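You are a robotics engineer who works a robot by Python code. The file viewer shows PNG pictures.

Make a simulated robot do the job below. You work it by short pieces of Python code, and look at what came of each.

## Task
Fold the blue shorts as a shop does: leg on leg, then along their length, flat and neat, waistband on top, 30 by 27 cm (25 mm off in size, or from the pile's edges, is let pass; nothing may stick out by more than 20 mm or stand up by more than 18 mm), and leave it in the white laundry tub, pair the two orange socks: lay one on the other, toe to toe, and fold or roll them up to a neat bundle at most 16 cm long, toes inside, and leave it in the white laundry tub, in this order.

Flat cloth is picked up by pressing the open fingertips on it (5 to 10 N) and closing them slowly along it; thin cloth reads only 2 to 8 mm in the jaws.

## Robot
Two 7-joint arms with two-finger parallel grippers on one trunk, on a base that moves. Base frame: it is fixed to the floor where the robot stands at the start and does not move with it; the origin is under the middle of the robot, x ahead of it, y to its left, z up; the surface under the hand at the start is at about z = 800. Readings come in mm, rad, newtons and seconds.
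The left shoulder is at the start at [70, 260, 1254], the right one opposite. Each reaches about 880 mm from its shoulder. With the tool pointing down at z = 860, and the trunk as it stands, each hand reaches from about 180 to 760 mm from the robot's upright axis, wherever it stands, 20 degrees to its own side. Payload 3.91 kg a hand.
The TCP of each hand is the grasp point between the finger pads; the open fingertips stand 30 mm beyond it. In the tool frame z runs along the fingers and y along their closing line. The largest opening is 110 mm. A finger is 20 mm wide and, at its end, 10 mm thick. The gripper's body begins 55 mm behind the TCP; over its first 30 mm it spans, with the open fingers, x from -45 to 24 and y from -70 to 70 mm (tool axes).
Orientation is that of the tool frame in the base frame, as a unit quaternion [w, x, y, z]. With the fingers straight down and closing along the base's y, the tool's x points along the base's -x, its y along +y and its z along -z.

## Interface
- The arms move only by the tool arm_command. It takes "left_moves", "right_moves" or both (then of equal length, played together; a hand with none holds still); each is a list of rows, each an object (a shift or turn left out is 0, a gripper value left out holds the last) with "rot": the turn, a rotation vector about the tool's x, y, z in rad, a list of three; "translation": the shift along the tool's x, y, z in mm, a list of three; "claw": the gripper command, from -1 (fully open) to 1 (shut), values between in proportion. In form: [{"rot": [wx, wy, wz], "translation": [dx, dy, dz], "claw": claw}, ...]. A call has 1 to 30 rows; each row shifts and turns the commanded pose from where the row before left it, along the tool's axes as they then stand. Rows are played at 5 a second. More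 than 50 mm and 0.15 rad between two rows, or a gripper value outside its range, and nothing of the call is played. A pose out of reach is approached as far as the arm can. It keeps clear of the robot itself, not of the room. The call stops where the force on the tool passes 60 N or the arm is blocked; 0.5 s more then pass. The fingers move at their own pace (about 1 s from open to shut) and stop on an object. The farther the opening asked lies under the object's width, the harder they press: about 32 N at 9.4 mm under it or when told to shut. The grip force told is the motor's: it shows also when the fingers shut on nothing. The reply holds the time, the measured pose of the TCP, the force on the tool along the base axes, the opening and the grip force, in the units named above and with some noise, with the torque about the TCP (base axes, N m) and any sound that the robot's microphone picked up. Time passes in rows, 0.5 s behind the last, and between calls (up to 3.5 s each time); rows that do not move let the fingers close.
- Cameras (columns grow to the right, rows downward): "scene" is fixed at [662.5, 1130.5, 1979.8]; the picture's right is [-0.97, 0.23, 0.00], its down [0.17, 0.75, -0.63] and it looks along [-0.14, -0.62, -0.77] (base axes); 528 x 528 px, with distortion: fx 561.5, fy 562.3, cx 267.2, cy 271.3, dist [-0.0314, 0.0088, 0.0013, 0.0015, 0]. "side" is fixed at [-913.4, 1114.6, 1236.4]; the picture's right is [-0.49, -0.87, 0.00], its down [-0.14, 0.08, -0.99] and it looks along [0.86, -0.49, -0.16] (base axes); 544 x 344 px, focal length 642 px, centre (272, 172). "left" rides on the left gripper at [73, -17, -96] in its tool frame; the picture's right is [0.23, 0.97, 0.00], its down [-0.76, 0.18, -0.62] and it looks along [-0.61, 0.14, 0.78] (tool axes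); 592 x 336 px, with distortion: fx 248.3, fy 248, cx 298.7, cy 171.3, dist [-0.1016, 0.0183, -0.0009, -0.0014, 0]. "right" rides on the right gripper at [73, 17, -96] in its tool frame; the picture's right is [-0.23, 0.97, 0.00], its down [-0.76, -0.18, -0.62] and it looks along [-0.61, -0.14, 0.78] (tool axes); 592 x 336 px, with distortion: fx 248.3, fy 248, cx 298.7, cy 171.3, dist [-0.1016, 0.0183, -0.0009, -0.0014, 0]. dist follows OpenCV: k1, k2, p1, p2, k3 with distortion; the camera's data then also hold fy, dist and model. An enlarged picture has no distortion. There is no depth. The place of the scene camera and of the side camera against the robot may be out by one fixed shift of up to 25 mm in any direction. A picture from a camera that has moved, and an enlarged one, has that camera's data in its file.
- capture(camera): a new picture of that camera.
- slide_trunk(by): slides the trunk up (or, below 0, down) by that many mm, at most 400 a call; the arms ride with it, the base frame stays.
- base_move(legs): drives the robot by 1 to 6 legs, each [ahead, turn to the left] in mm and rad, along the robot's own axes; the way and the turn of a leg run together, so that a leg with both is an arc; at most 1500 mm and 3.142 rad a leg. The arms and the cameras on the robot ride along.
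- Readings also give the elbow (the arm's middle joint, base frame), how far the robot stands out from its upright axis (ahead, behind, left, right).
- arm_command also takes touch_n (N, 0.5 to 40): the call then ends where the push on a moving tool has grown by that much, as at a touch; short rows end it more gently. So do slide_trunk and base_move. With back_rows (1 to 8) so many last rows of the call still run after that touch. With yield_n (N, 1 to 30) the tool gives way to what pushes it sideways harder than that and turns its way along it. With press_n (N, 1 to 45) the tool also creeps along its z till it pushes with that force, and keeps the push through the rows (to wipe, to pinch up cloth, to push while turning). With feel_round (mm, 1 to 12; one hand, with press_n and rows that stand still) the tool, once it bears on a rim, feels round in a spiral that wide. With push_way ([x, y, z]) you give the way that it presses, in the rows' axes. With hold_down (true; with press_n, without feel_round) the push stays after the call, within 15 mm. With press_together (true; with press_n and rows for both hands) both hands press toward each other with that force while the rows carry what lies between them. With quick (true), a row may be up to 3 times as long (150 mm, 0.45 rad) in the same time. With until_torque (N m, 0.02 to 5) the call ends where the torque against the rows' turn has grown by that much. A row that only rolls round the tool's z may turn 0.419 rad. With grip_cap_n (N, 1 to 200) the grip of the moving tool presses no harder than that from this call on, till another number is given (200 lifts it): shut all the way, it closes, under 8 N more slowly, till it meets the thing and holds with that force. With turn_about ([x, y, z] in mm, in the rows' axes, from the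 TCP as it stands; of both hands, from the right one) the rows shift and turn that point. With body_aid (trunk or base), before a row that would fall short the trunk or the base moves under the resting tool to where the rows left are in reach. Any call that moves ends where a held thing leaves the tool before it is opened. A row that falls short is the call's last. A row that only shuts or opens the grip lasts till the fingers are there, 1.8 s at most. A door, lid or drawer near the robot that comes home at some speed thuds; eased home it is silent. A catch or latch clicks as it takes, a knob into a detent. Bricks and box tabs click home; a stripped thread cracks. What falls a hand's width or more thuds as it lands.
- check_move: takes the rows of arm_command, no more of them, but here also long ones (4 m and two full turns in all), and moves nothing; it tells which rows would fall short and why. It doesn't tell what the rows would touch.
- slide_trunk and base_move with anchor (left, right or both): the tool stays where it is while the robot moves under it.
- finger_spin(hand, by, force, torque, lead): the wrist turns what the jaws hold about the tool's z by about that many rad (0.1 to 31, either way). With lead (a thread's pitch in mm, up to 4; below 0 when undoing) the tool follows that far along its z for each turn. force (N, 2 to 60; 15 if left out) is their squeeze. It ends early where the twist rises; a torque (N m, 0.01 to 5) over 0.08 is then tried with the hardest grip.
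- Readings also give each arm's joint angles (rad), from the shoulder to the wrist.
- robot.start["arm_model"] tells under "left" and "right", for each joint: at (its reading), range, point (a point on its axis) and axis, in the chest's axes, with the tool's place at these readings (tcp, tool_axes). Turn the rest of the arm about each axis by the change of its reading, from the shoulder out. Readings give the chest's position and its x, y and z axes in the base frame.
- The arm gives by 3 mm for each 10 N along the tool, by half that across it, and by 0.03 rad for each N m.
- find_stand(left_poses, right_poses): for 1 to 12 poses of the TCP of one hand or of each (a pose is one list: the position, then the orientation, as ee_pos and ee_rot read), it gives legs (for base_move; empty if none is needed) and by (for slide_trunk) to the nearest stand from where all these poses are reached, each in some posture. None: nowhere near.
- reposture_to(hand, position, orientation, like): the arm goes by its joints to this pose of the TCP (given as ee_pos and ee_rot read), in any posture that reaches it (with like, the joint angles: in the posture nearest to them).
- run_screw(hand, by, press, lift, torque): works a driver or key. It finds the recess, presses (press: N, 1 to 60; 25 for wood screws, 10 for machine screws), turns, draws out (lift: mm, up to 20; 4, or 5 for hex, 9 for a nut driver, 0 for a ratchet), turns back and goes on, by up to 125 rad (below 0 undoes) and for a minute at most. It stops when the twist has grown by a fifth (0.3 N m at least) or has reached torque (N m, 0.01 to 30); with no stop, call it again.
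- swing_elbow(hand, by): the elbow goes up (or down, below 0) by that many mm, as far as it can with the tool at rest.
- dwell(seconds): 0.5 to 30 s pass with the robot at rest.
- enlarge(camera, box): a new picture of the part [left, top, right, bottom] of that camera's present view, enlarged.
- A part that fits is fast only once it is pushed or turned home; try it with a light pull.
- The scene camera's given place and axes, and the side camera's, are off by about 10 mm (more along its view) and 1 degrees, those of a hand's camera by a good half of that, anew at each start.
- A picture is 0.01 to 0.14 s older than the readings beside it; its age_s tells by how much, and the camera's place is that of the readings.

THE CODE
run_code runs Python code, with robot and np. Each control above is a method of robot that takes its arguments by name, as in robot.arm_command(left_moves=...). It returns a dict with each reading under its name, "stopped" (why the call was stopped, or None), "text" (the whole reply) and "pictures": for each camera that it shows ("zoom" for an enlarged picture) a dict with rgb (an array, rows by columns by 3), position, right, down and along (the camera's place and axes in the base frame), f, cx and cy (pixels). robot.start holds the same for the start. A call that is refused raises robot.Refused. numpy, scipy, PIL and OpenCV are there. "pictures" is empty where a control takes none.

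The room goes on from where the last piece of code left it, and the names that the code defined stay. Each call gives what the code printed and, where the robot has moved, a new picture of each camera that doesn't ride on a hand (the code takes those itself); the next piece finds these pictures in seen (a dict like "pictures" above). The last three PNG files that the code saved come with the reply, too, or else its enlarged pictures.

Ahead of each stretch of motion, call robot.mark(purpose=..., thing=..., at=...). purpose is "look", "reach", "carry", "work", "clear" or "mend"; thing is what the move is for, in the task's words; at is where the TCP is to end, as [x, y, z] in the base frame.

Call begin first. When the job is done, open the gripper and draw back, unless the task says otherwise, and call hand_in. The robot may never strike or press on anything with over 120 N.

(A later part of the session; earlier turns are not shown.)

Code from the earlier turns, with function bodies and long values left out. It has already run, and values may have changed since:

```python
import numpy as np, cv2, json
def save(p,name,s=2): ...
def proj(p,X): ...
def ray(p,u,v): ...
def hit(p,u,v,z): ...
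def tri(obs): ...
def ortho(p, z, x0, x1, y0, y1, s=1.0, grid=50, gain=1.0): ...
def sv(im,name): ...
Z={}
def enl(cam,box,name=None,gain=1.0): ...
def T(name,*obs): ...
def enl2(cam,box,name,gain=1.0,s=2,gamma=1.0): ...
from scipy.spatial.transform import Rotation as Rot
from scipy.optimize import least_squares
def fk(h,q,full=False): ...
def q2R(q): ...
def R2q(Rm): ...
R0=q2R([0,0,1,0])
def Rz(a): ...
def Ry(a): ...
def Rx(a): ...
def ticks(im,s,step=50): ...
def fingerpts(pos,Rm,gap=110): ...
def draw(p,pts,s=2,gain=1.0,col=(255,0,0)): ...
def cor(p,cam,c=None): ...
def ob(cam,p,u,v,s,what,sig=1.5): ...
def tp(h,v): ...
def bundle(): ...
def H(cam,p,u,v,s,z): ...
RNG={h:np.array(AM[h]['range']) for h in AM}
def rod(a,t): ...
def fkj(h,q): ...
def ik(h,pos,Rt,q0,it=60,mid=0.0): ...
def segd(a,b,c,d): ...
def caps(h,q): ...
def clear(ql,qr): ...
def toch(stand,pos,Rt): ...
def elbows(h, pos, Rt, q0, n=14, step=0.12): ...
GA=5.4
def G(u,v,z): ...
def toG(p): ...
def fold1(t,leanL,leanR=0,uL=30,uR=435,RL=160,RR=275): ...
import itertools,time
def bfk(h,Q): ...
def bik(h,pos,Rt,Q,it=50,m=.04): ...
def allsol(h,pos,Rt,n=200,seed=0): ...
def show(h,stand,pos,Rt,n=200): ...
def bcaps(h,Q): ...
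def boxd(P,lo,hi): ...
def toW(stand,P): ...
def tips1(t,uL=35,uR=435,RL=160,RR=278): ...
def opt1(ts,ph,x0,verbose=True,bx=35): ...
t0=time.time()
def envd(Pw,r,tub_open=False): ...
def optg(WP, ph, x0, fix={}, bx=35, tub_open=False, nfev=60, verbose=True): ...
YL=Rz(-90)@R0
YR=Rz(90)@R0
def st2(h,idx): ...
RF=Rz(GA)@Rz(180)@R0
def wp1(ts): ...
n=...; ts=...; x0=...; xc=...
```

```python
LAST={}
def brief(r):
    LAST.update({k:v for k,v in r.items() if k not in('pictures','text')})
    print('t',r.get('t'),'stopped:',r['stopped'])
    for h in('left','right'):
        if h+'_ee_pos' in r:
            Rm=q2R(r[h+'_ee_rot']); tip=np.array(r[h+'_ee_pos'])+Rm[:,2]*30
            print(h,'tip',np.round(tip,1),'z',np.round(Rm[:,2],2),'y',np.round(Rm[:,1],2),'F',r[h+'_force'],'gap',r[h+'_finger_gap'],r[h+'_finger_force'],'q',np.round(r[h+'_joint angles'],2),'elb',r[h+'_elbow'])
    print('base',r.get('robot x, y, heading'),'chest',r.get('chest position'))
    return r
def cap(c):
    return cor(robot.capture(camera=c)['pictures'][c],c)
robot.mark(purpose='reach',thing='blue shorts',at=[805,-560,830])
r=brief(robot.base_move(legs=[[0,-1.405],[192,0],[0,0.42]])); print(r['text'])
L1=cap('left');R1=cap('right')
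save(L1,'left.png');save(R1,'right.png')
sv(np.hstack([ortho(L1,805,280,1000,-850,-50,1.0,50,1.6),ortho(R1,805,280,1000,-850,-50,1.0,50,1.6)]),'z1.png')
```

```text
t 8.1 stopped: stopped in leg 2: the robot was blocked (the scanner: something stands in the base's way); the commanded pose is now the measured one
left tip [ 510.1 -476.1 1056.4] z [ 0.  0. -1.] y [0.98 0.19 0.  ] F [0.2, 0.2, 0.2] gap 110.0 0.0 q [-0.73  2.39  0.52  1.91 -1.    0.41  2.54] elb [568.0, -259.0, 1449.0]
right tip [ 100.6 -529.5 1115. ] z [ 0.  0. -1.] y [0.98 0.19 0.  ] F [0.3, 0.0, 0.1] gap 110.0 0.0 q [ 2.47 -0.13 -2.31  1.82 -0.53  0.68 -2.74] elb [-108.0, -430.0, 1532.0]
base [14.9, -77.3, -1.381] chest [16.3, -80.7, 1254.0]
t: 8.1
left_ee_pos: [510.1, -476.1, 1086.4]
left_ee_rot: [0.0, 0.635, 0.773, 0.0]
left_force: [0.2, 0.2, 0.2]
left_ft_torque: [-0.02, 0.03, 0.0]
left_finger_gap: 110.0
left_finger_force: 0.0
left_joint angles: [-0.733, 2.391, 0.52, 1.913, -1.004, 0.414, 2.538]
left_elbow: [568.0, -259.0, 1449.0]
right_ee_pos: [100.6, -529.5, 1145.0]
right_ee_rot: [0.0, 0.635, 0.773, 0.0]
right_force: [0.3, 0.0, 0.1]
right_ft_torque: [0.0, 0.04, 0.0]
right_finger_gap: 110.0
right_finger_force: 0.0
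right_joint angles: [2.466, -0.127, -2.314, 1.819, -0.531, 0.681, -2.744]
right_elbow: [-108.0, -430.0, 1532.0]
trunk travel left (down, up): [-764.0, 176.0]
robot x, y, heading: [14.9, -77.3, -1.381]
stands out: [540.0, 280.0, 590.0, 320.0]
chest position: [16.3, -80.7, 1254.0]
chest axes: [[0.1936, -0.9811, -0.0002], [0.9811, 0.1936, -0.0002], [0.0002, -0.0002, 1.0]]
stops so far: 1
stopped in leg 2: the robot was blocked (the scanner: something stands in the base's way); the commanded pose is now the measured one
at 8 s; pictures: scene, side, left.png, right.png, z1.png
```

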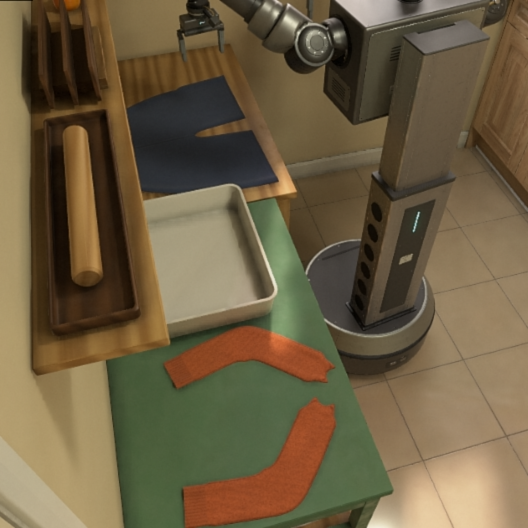

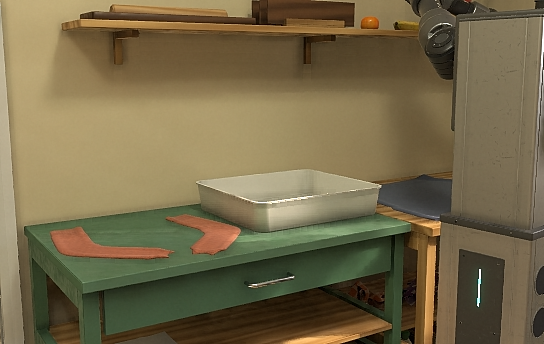

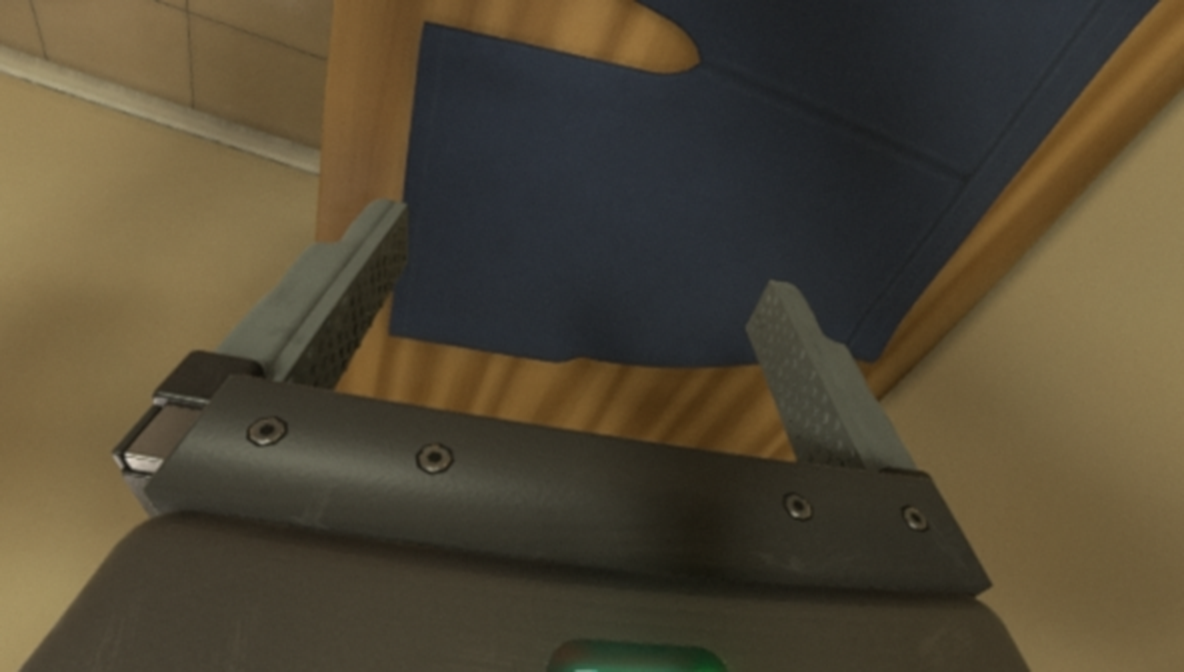

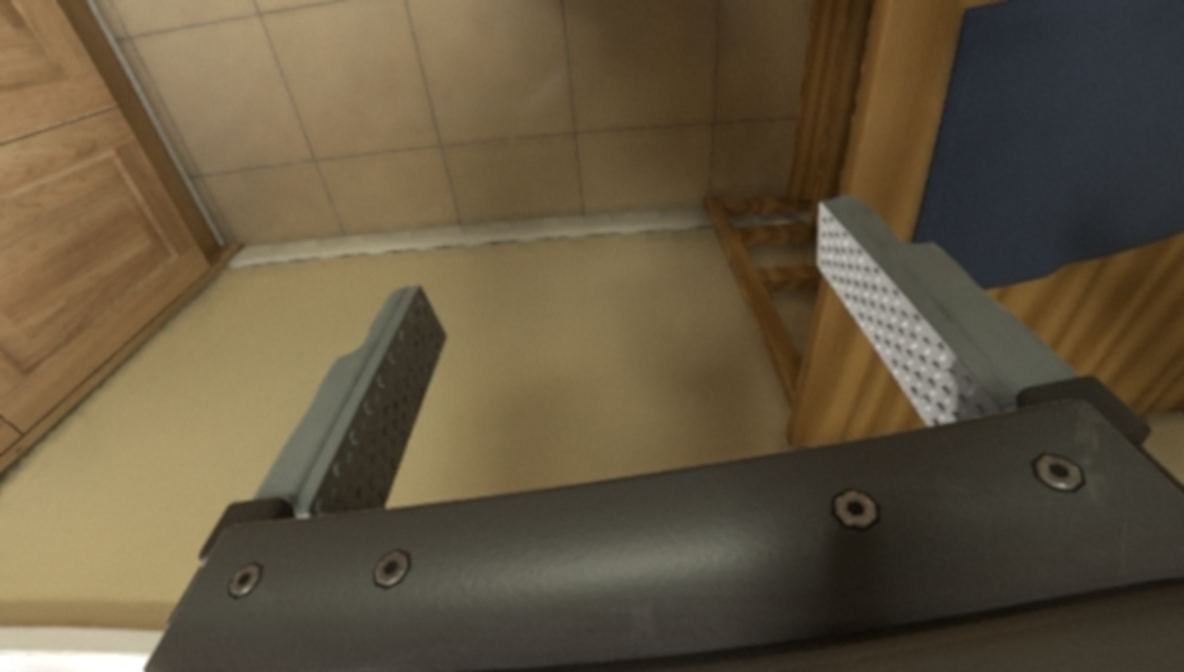

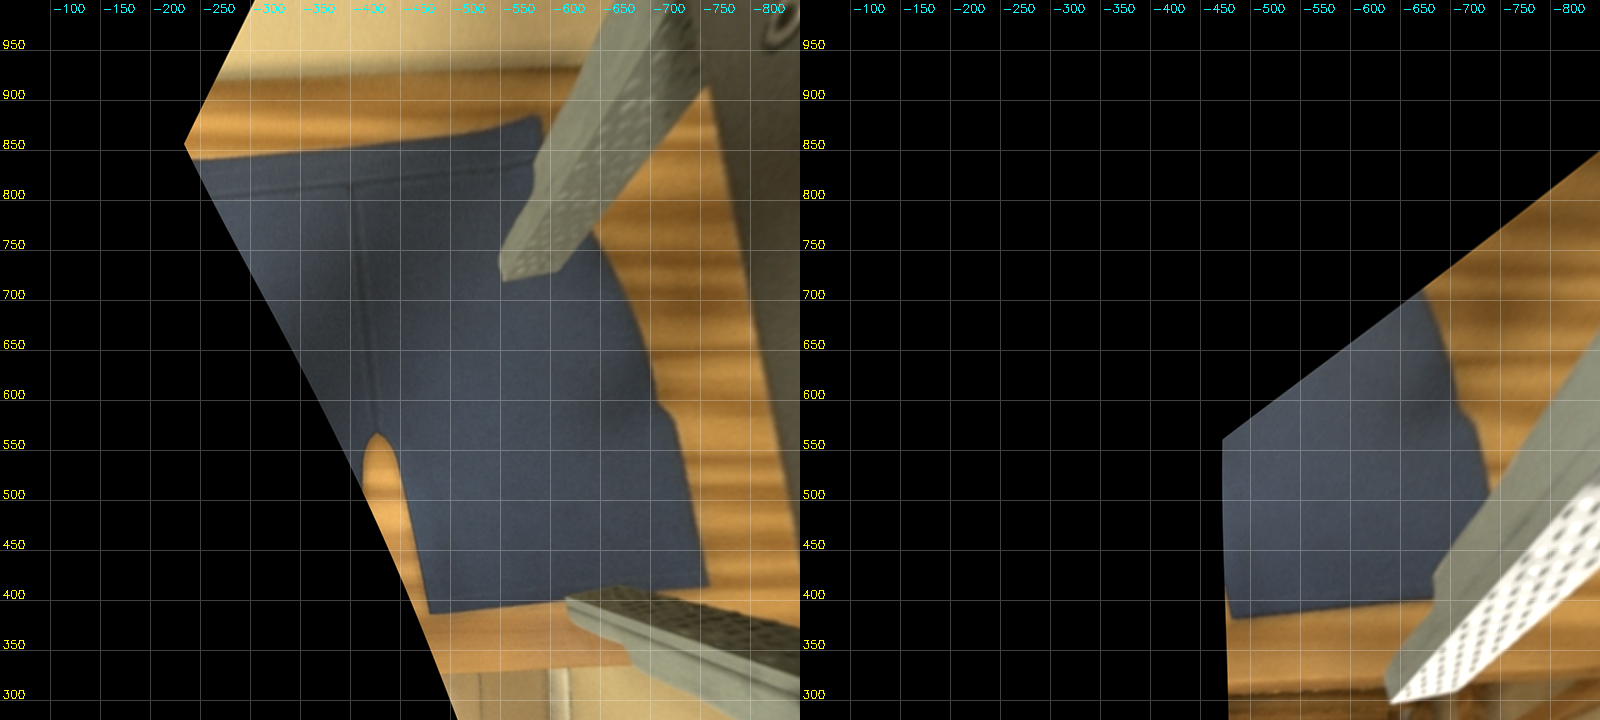

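```python
def zc(cam,box,name=None,gain=1.2,s=2,gamma=1.0):
    p=cor(enl(cam,box),cam)
    if name: save(np.clip(255*(p['rgb']/255.)**gamma*gain,0,255).astype(np.uint8),name,s)
    return p
a=zc('scene',[230,140,400,310],'z1.png',1.2,2,0.7)
b=zc('side',[360,200,500,344],'z2.png',1.2,2,0.6)
c=zc('scene',[110,40,300,230])
sv(ortho(c,805,280,1000,-850,-50,1.3,50,1.6),'z3.png')
d=zc('left',[340,60,520,230])
print(tri([(cor(Z['d2'],'side'),588/2,150/2),(L1,880/2,361/2)]))
```

```text
(array([ 872.85195788, -578.75129028,  819.53458783]), [np.float64(2.3), np.float64(2.3)])
at 8 s; pictures: z1.png, z2.png, z3.png
```

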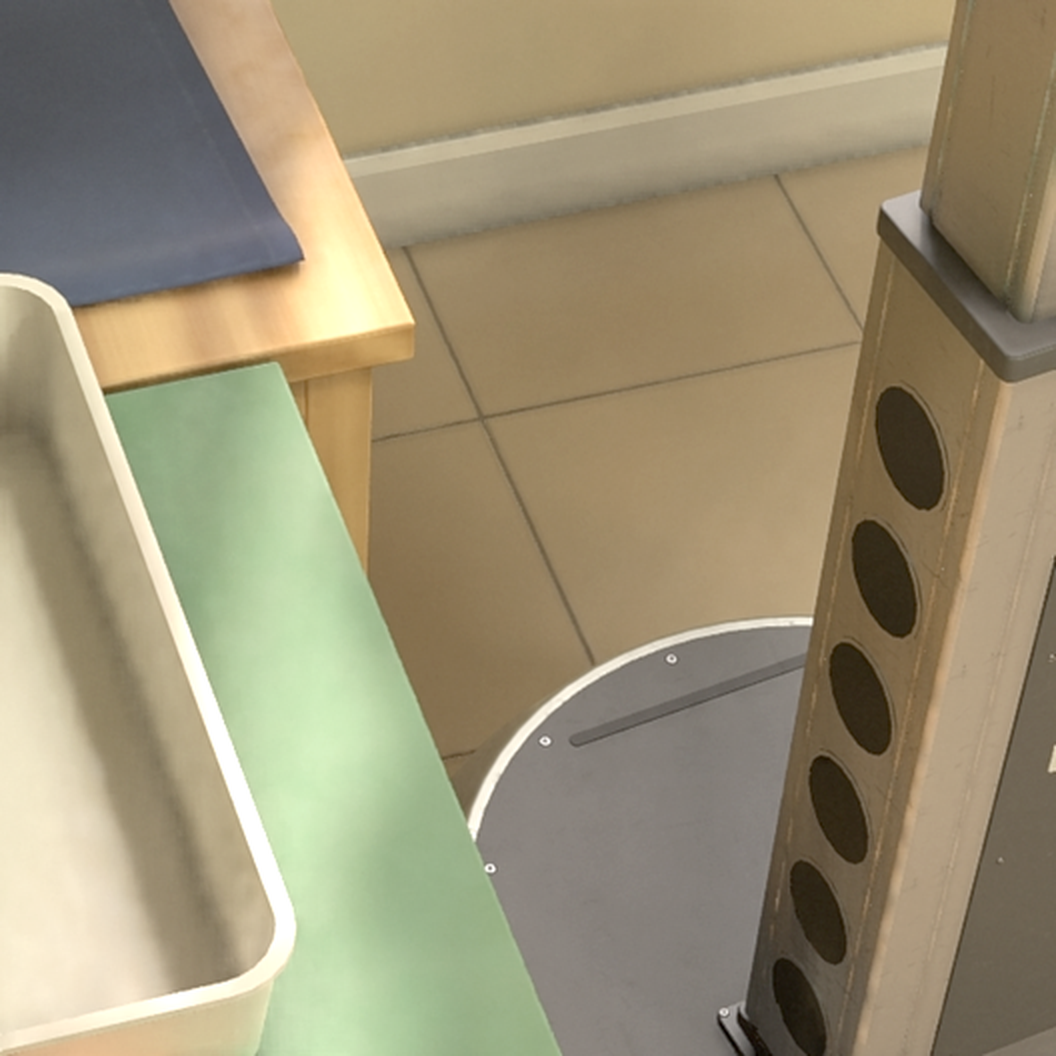

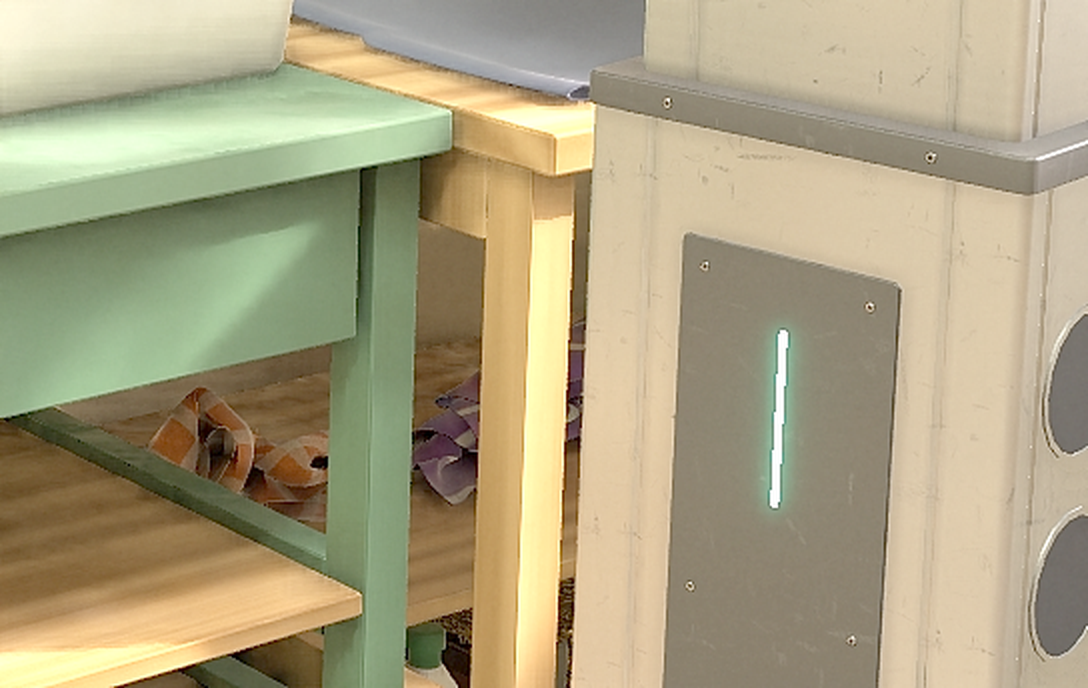

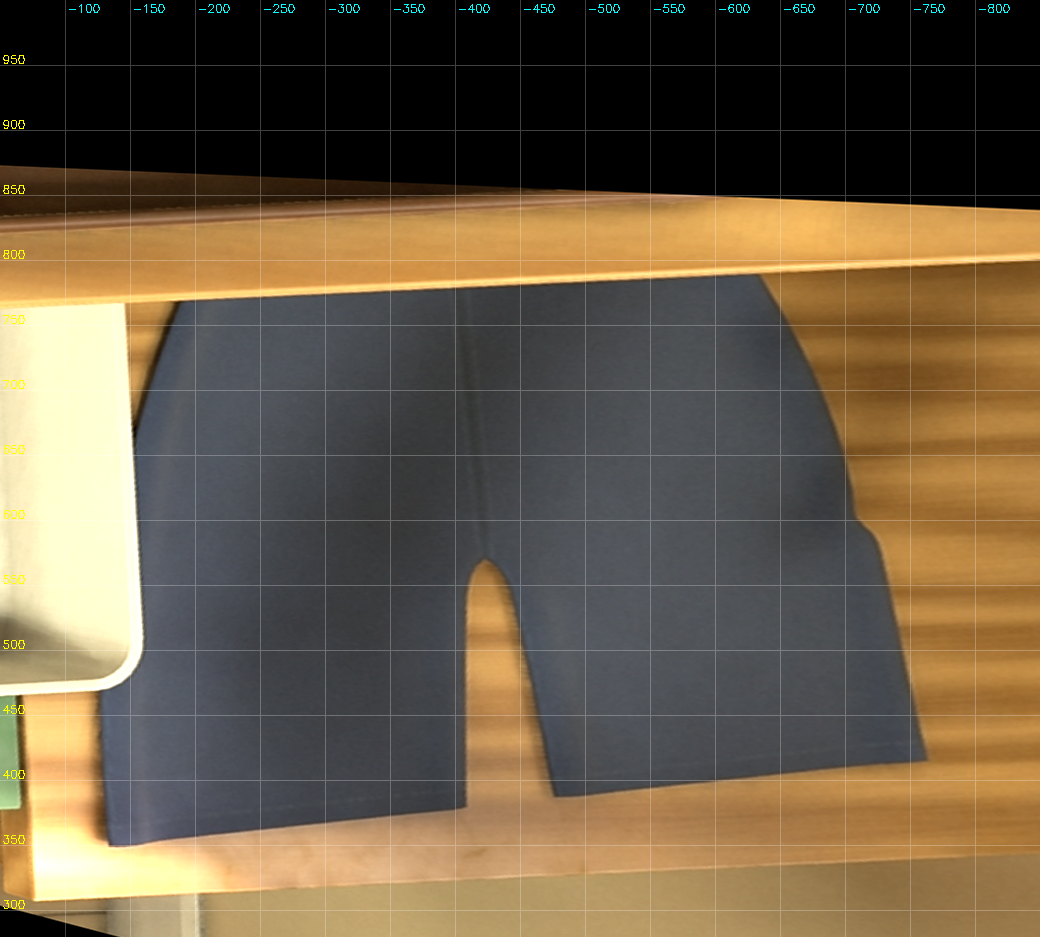

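```python
print('leg',hit(a,372/2,368/2,770),hit(a,414/2,323/2,799))
def tips1(t,uL=40,uR=435,RL=165,RR=278):
    a=np.pi*t
    return G(uL,-RL*np.cos(a),802+12*t+0.7*RL*np.sin(a)),G(uR,-RR*np.cos(a),802+12*t+0.7*RR*np.sin(a))
for by in(-200,-250):
    ts,ph=[0,.25,.5,.5,.75,1],[0,0,0,1,1,1]
    x0=xc.copy(); x0[0]=by/100
    xd,id_=optg(wp1(ts),ph,x0,{'by':by},bx=8)
```

```text
leg [325.58712697 -85.27100592 770.        ] [305.75147737 -81.97252612 799.        ]
cost 21.8 by -200 cz [1048. 1038.] hd [-54.  -7.] clear [162. 211. 214. 155.  69.  58.]
left err [1. 0. 0. 0. 0. 0.] rot [[-0.0, -36.0, -2.0], [-4.0, -4.0, -0.0], [1.0, 3.0, 0.0], [-28.0, -21.0, 0.0], [-7.0, -7.0, 0.0], [-0.0, -1.0, 0.0]] env [89. 45. 35. 87. 64. 52.]
[[ 1.71  0.24 -2.33  0.6  -1.1   0.05 -0.1 ]
 [ 1.95  0.48 -2.27  0.79 -1.14  0.35 -0.14]
 [ 2.2   0.77 -2.32  1.16 -1.22  0.36 -0.14]
 [ 1.8  -0.16 -2.13  0.68 -0.39  0.25 -0.02]
 [ 1.89 -0.08 -2.32  0.7  -0.55  0.61 -0.05]
 [ 1.78 -0.   -2.32  0.7  -0.55  0.64 -0.13]]
right err [0. 0. 0. 0. 0. 0.] rot [[-0.0, -16.0, -0.0], [4.0, -17.0, -0.0], [20.0, -18.0, 0.0], [-2.0, 1.0, -0.0], [1.0, 0.0, 0.0], [21.0, 3.0, -0.0]] env [195. 274. 310. 277. 185.  71.]
[[ 1.8  -0.18 -2.1   0.86 -0.96  0.49 -1.39]
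 [ 2.11 -0.16 -1.99  1.12 -1.02  0.6  -1.15]
 [ 2.24 -0.17 -1.73  1.44 -0.88  0.62 -0.65]
 [ 2.55  0.33 -2.1   1.97 -1.22  0.78 -0.3 ]
 [ 2.34 -0.06 -1.78  1.84 -1.22  0.7   0.12]
 [ 1.95 -0.21 -1.75  1.76 -1.22  0.36  0.21]]
cost 18.4 by -250 cz [1059. 1051.] hd [-50.  -2.] clear [170. 201. 193. 148.  57.  55.]
left err [0. 0. 0. 0. 0. 0.] rot [[-0.0, -30.0, -1.0], [-2.0, -2.0, -0.0], [3.0, 3.0, 0.0], [-27.0, -21.0, 0.0], [-7.0, -8.0, 0.0], [-2.0, -3.0, 0.0]] env [73. 42. 35. 87. 66. 54.]
[[ 1.72  0.24 -2.32  0.63 -1.1   0.15 -0.13]
 [ 1.95  0.47 -2.27  0.85 -1.14  0.36 -0.16]
 [ 2.18  0.75 -2.32  1.19 -1.22  0.36 -0.18]
 [ 1.78 -0.16 -2.09  0.68 -0.39  0.27 -0.1 ]
 [ 1.86 -0.09 -2.32  0.69 -0.51  0.61 -0.1 ]
 [ 1.75  0.   -2.32  0.71 -0.47  0.62 -0.17]]
right err [0. 0. 0. 0. 0. 0.] rot [[0.0, -9.0, -0.0], [4.0, -11.0, -0.0], [22.0, -15.0, 0.0], [-2.0, 1.0, 0.0], [2.0, 0.0, 0.0], [23.0, 5.0, -0.0]] env [194. 273. 304. 277. 185.  75.]
[[ 1.81 -0.17 -2.05  0.96 -1.1   0.44 -1.31]
 [ 2.12 -0.16 -1.95  1.21 -1.11  0.59 -1.05]
 [ 2.22 -0.17 -1.69  1.51 -0.89  0.6  -0.53]
 [ 2.52  0.31 -2.03  2.03 -1.22  0.77 -0.12]
 [ 2.3  -0.09 -1.76  1.82 -1.22  0.67  0.22]
 [ 1.88 -0.21 -1.73  1.7  -1.22  0.33  0.24]]
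at 8 s; pictures: none, as the robot has not moved
```

```python
robot.mark(purpose='reach',thing='blue shorts',at=[805,-560,830])
r=brief(robot.base_move(legs=[[0,-0.31],[110,0],[63,0.80]]))
L2=cap('left');R2=cap('right')
sv(np.hstack([ortho(L2,805,280,1000,-850,-50,1.0,50,1.6),ortho(R2,805,280,1000,-850,-50,1.0,50,1.6)]),'z1.png')
```

```text
t 10.3 stopped: stopped in leg 1: the robot was blocked (the scanner: something stands in the base's way); the commanded pose is now the measured one
left tip [ 505.8 -481.4 1056.4] z [ 0.  0. -1.] y [0.98 0.18 0.  ] F [0.2, -0.1, 0.0] gap 110.0 0.1 q [-0.73  2.39  0.52  1.91 -1.    0.41  2.54] elb [566.0, -265.0, 1449.0]
right tip [  95.7 -530.3 1115. ] z [ 0.  0. -1.] y [0.98 0.18 0.  ] F [-0.2, -0.3, -0.2] gap 110.0 0.0 q [ 2.47 -0.13 -2.31  1.82 -0.53  0.68 -2.74] elb [-112.0, -429.0, 1532.0]
base [14.2, -79.8, -1.384] chest [16.3, -80.6, 1254.0]
at 10 s; pictures: scene, side, z1.png
```

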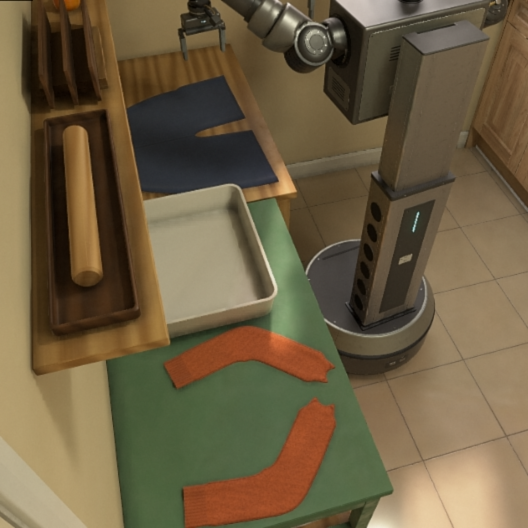

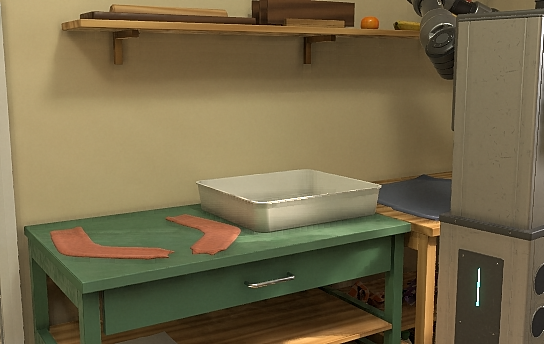

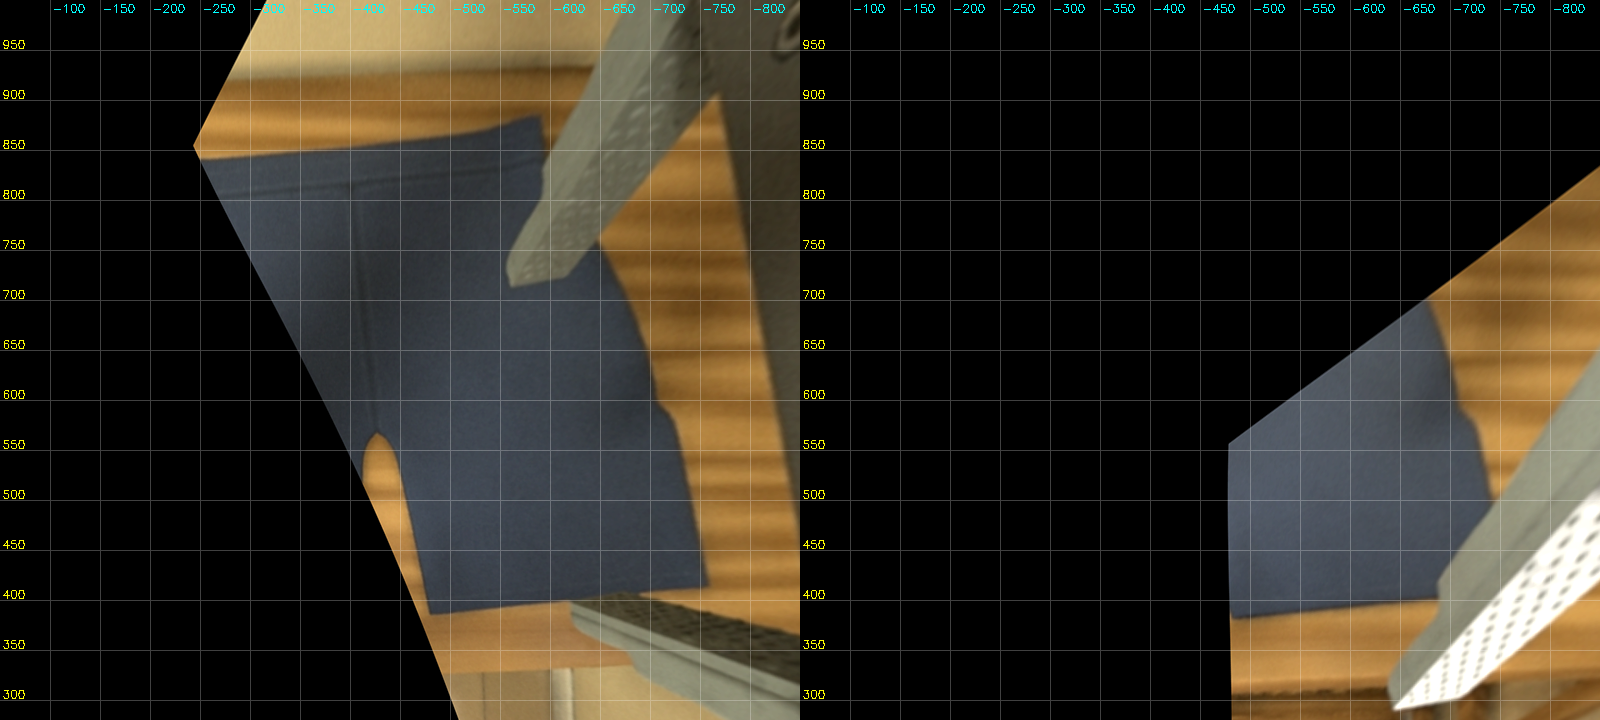

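```python
s2=cor(Z['s2'],'scene')
def fitc(p,px):
    def f(x): return [np.linalg.norm(hit(p,u/2,v/2,x[0])[:2])-x[1] for u,v in px]
    s=least_squares(f,[300,250]); return np.round(s.x),np.round(s.fun,1)
print('top',fitc(s2,[(440,135),(210,232),(141,360),(385,702),(560,732),(830,607),(878,460)]))
print('skirt',fitc(s2,[(350,808),(570,841),(800,765),(865,695),(919,530),(905,440)]))
a=zc('scene',[280,220,460,400],'z1.png',1.2,2,0.7)
b=zc('right',[330,0,470,200],'z2.png',1.2,2,0.6)
sv(ortho(R2,100,-300,500,-1100,-100,1.0,100,1.6),'z3.png')
```

```text
top (array([254., 237.]), array([ 1.2, -1.1, -0.4,  0.4,  0.6, -0.7, -0.1]))
skirt (array([190., 277.]), array([ 1. , -0.6,  0.6, -1.5, -0.5,  0.9]))
at 10 s; pictures: z1.png, z2.png, z3.png
```

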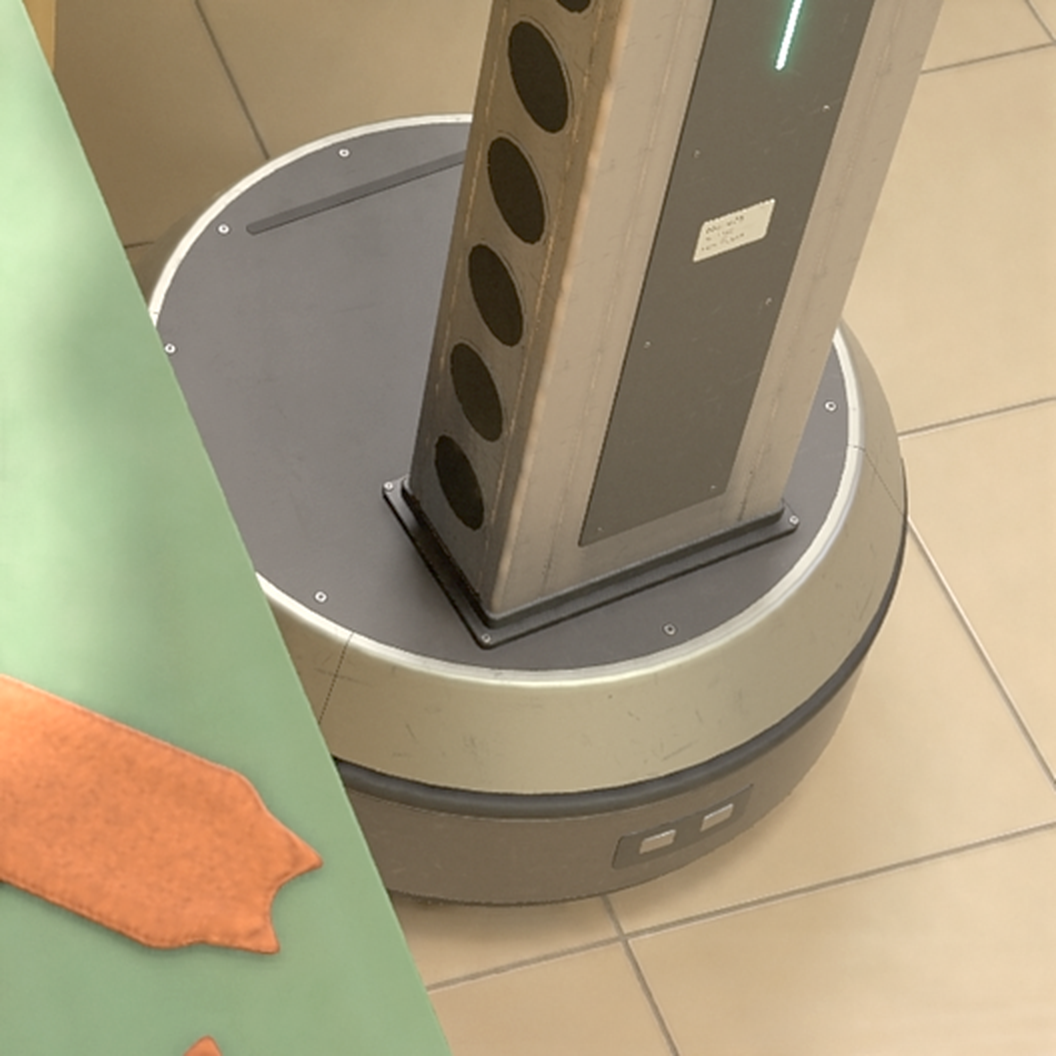

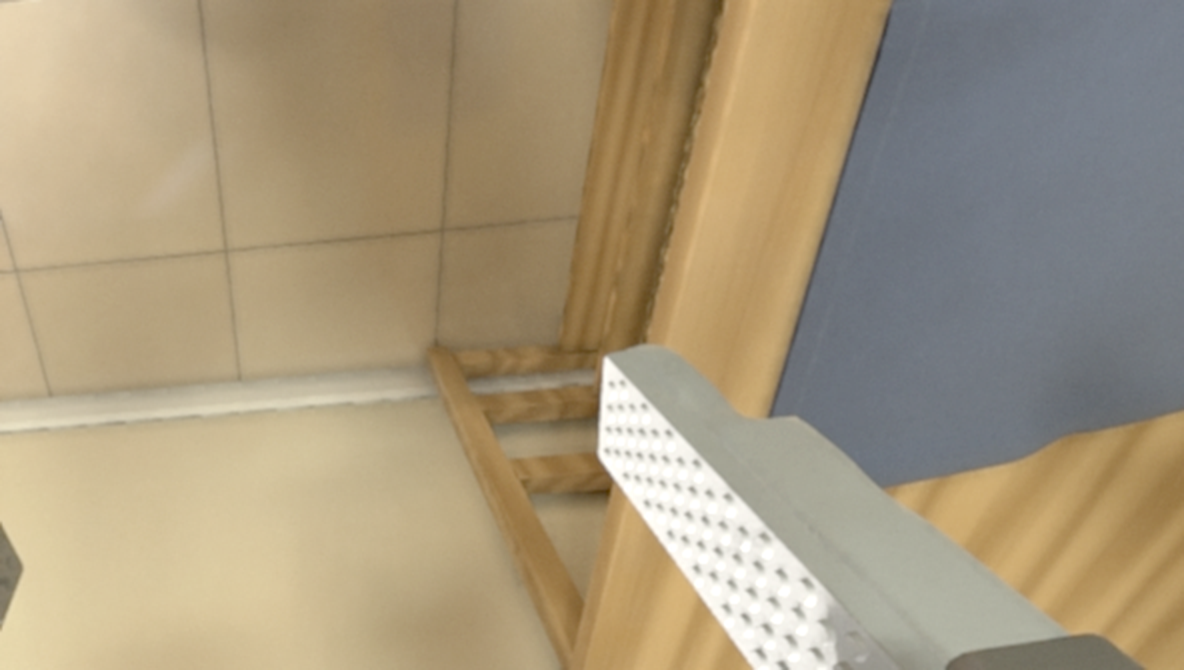

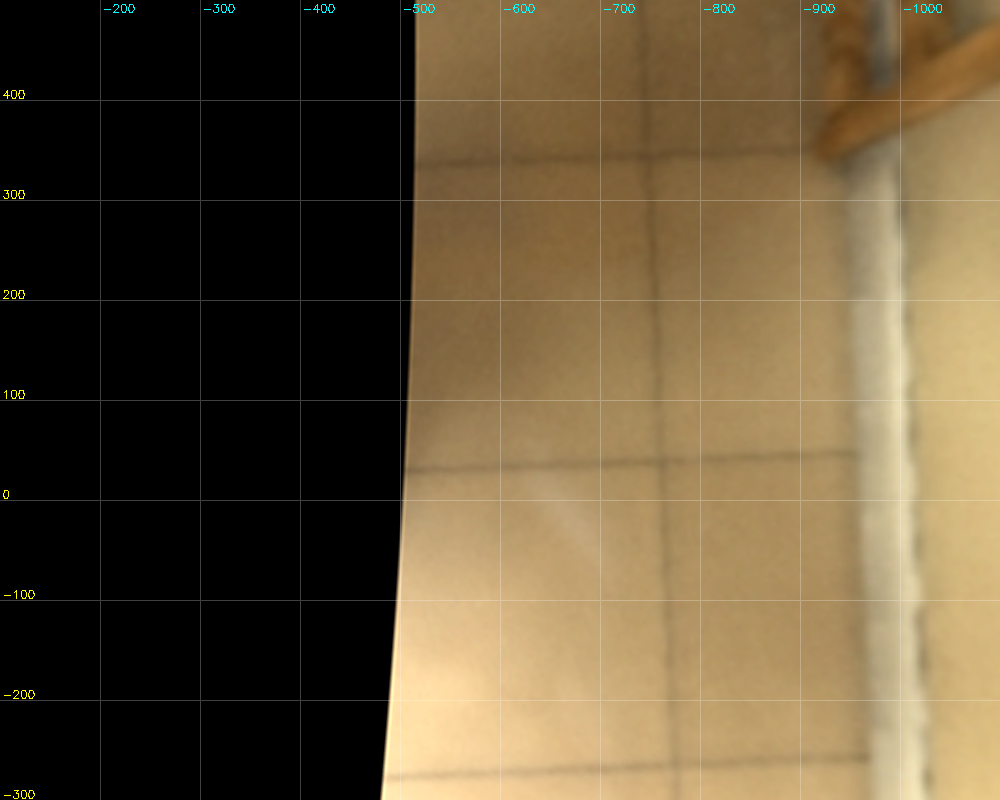

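```python
robot.mark(purpose='mend',thing='way to the blue shorts',at=[805,-560,830])
r=brief(robot.base_move(legs=[[-45,0],[0,-0.37],[95,0],[127,0.88]]))
L2=cap('left');R2=cap('right')
sv(np.hstack([ortho(L2,805,280,1000,-850,-50,1.0,50,1.6),ortho(R2,805,280,1000,-850,-50,1.0,50,1.6)]),'z1.png')
```

```text
t 15.3 stopped: stopped in leg 2: the robot was blocked (the scanner: something stands in the base's way); the commanded pose is now the measured one
left tip [ 394.4 -538.4 1056.5] z [ 0.  0. -1.] y [ 1.   -0.04  0.  ] F [0.3, -0.1, 0.2] gap 110.0 0.1 q [-0.73  2.39  0.52  1.91 -1.    0.41  2.54] elb [502.0, -342.0, 1449.0]
right tip [ -16.1 -493.4 1115. ] z [ 0.  0. -1.] y [ 1.   -0.04  0.  ] F [-0.1, 0.0, 0.0] gap 110.0 0.1 q [ 2.47 -0.13 -2.31  1.82 -0.53  0.68 -2.74] elb [-196.0, -348.0, 1531.0]
base [5.2, -39.6, -1.615] chest [8.1, -37.4, 1254.0]
at 15 s; pictures: scene, side, z1.png
```

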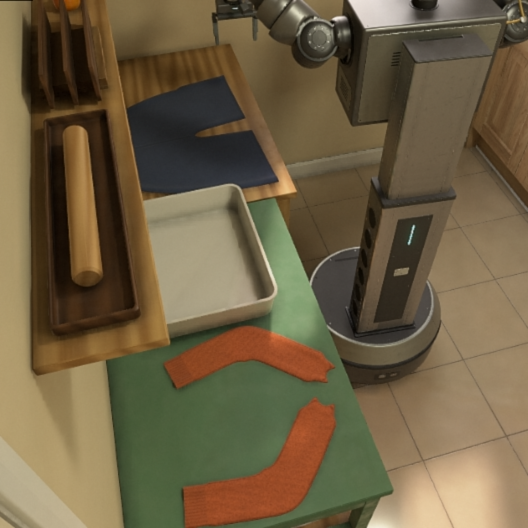

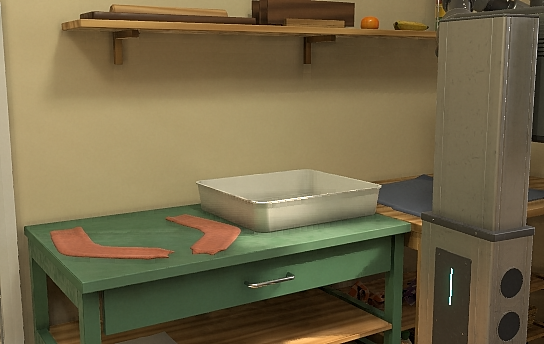

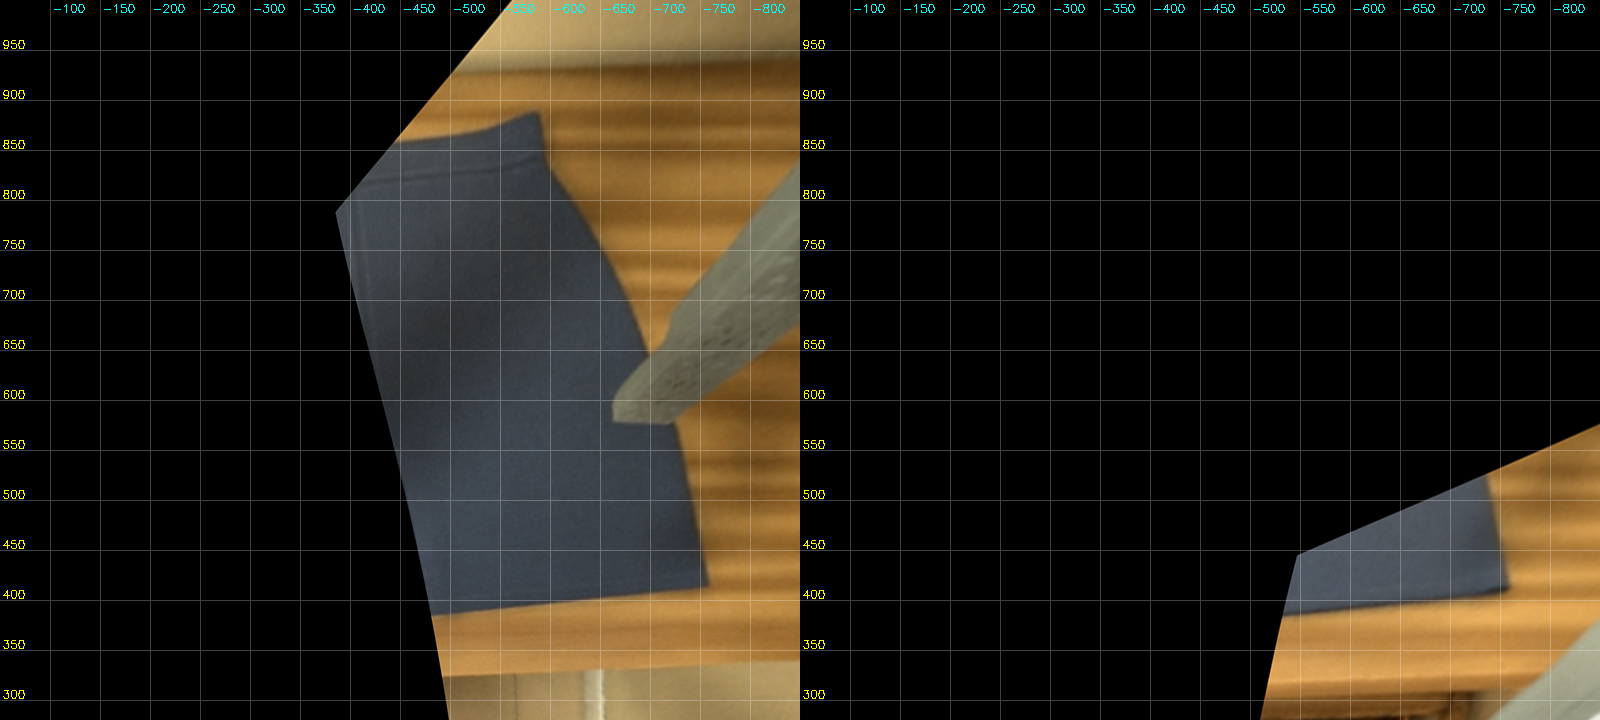

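```python
robot.mark(purpose='mend',thing='way to the blue shorts',at=[805,-560,830])
r=brief(robot.base_move(legs=[[-85,0.8],[0,-0.79],[190,0],[126,0.77]]))
L3=cap('left');R3=cap('right')
sv(np.hstack([ortho(L3,805,280,1000,-850,-50,1.0,50,1.6),ortho(R3,805,280,1000,-850,-50,1.0,50,1.6)]),'z1.png')
```

```text
t 23.7 stopped: None
left tip [ 635.3 -367.9 1056.8] z [ 0.  0. -1.] y [0.76 0.65 0.  ] F [0.3, 0.0, 0.1] gap 110.0 0.1 q [-0.73  2.39  0.52  1.91 -1.    0.41  2.54] elb [579.0, -151.0, 1450.0]
right tip [ 305.5 -616.6 1115.3] z [ 0.  0. -1.] y [0.76 0.65 0.  ] F [0.0, -0.1, 0.0] gap 110.0 0.1 q [ 2.47 -0.13 -2.31  1.82 -0.53  0.68 -2.74] elb [75.0, -634.0, 1531.0]
base [12.7, -267.8, -0.859] chest [10.4, -268.0, 1254.0]
at 24 s; pictures: scene, side, z1.png
```

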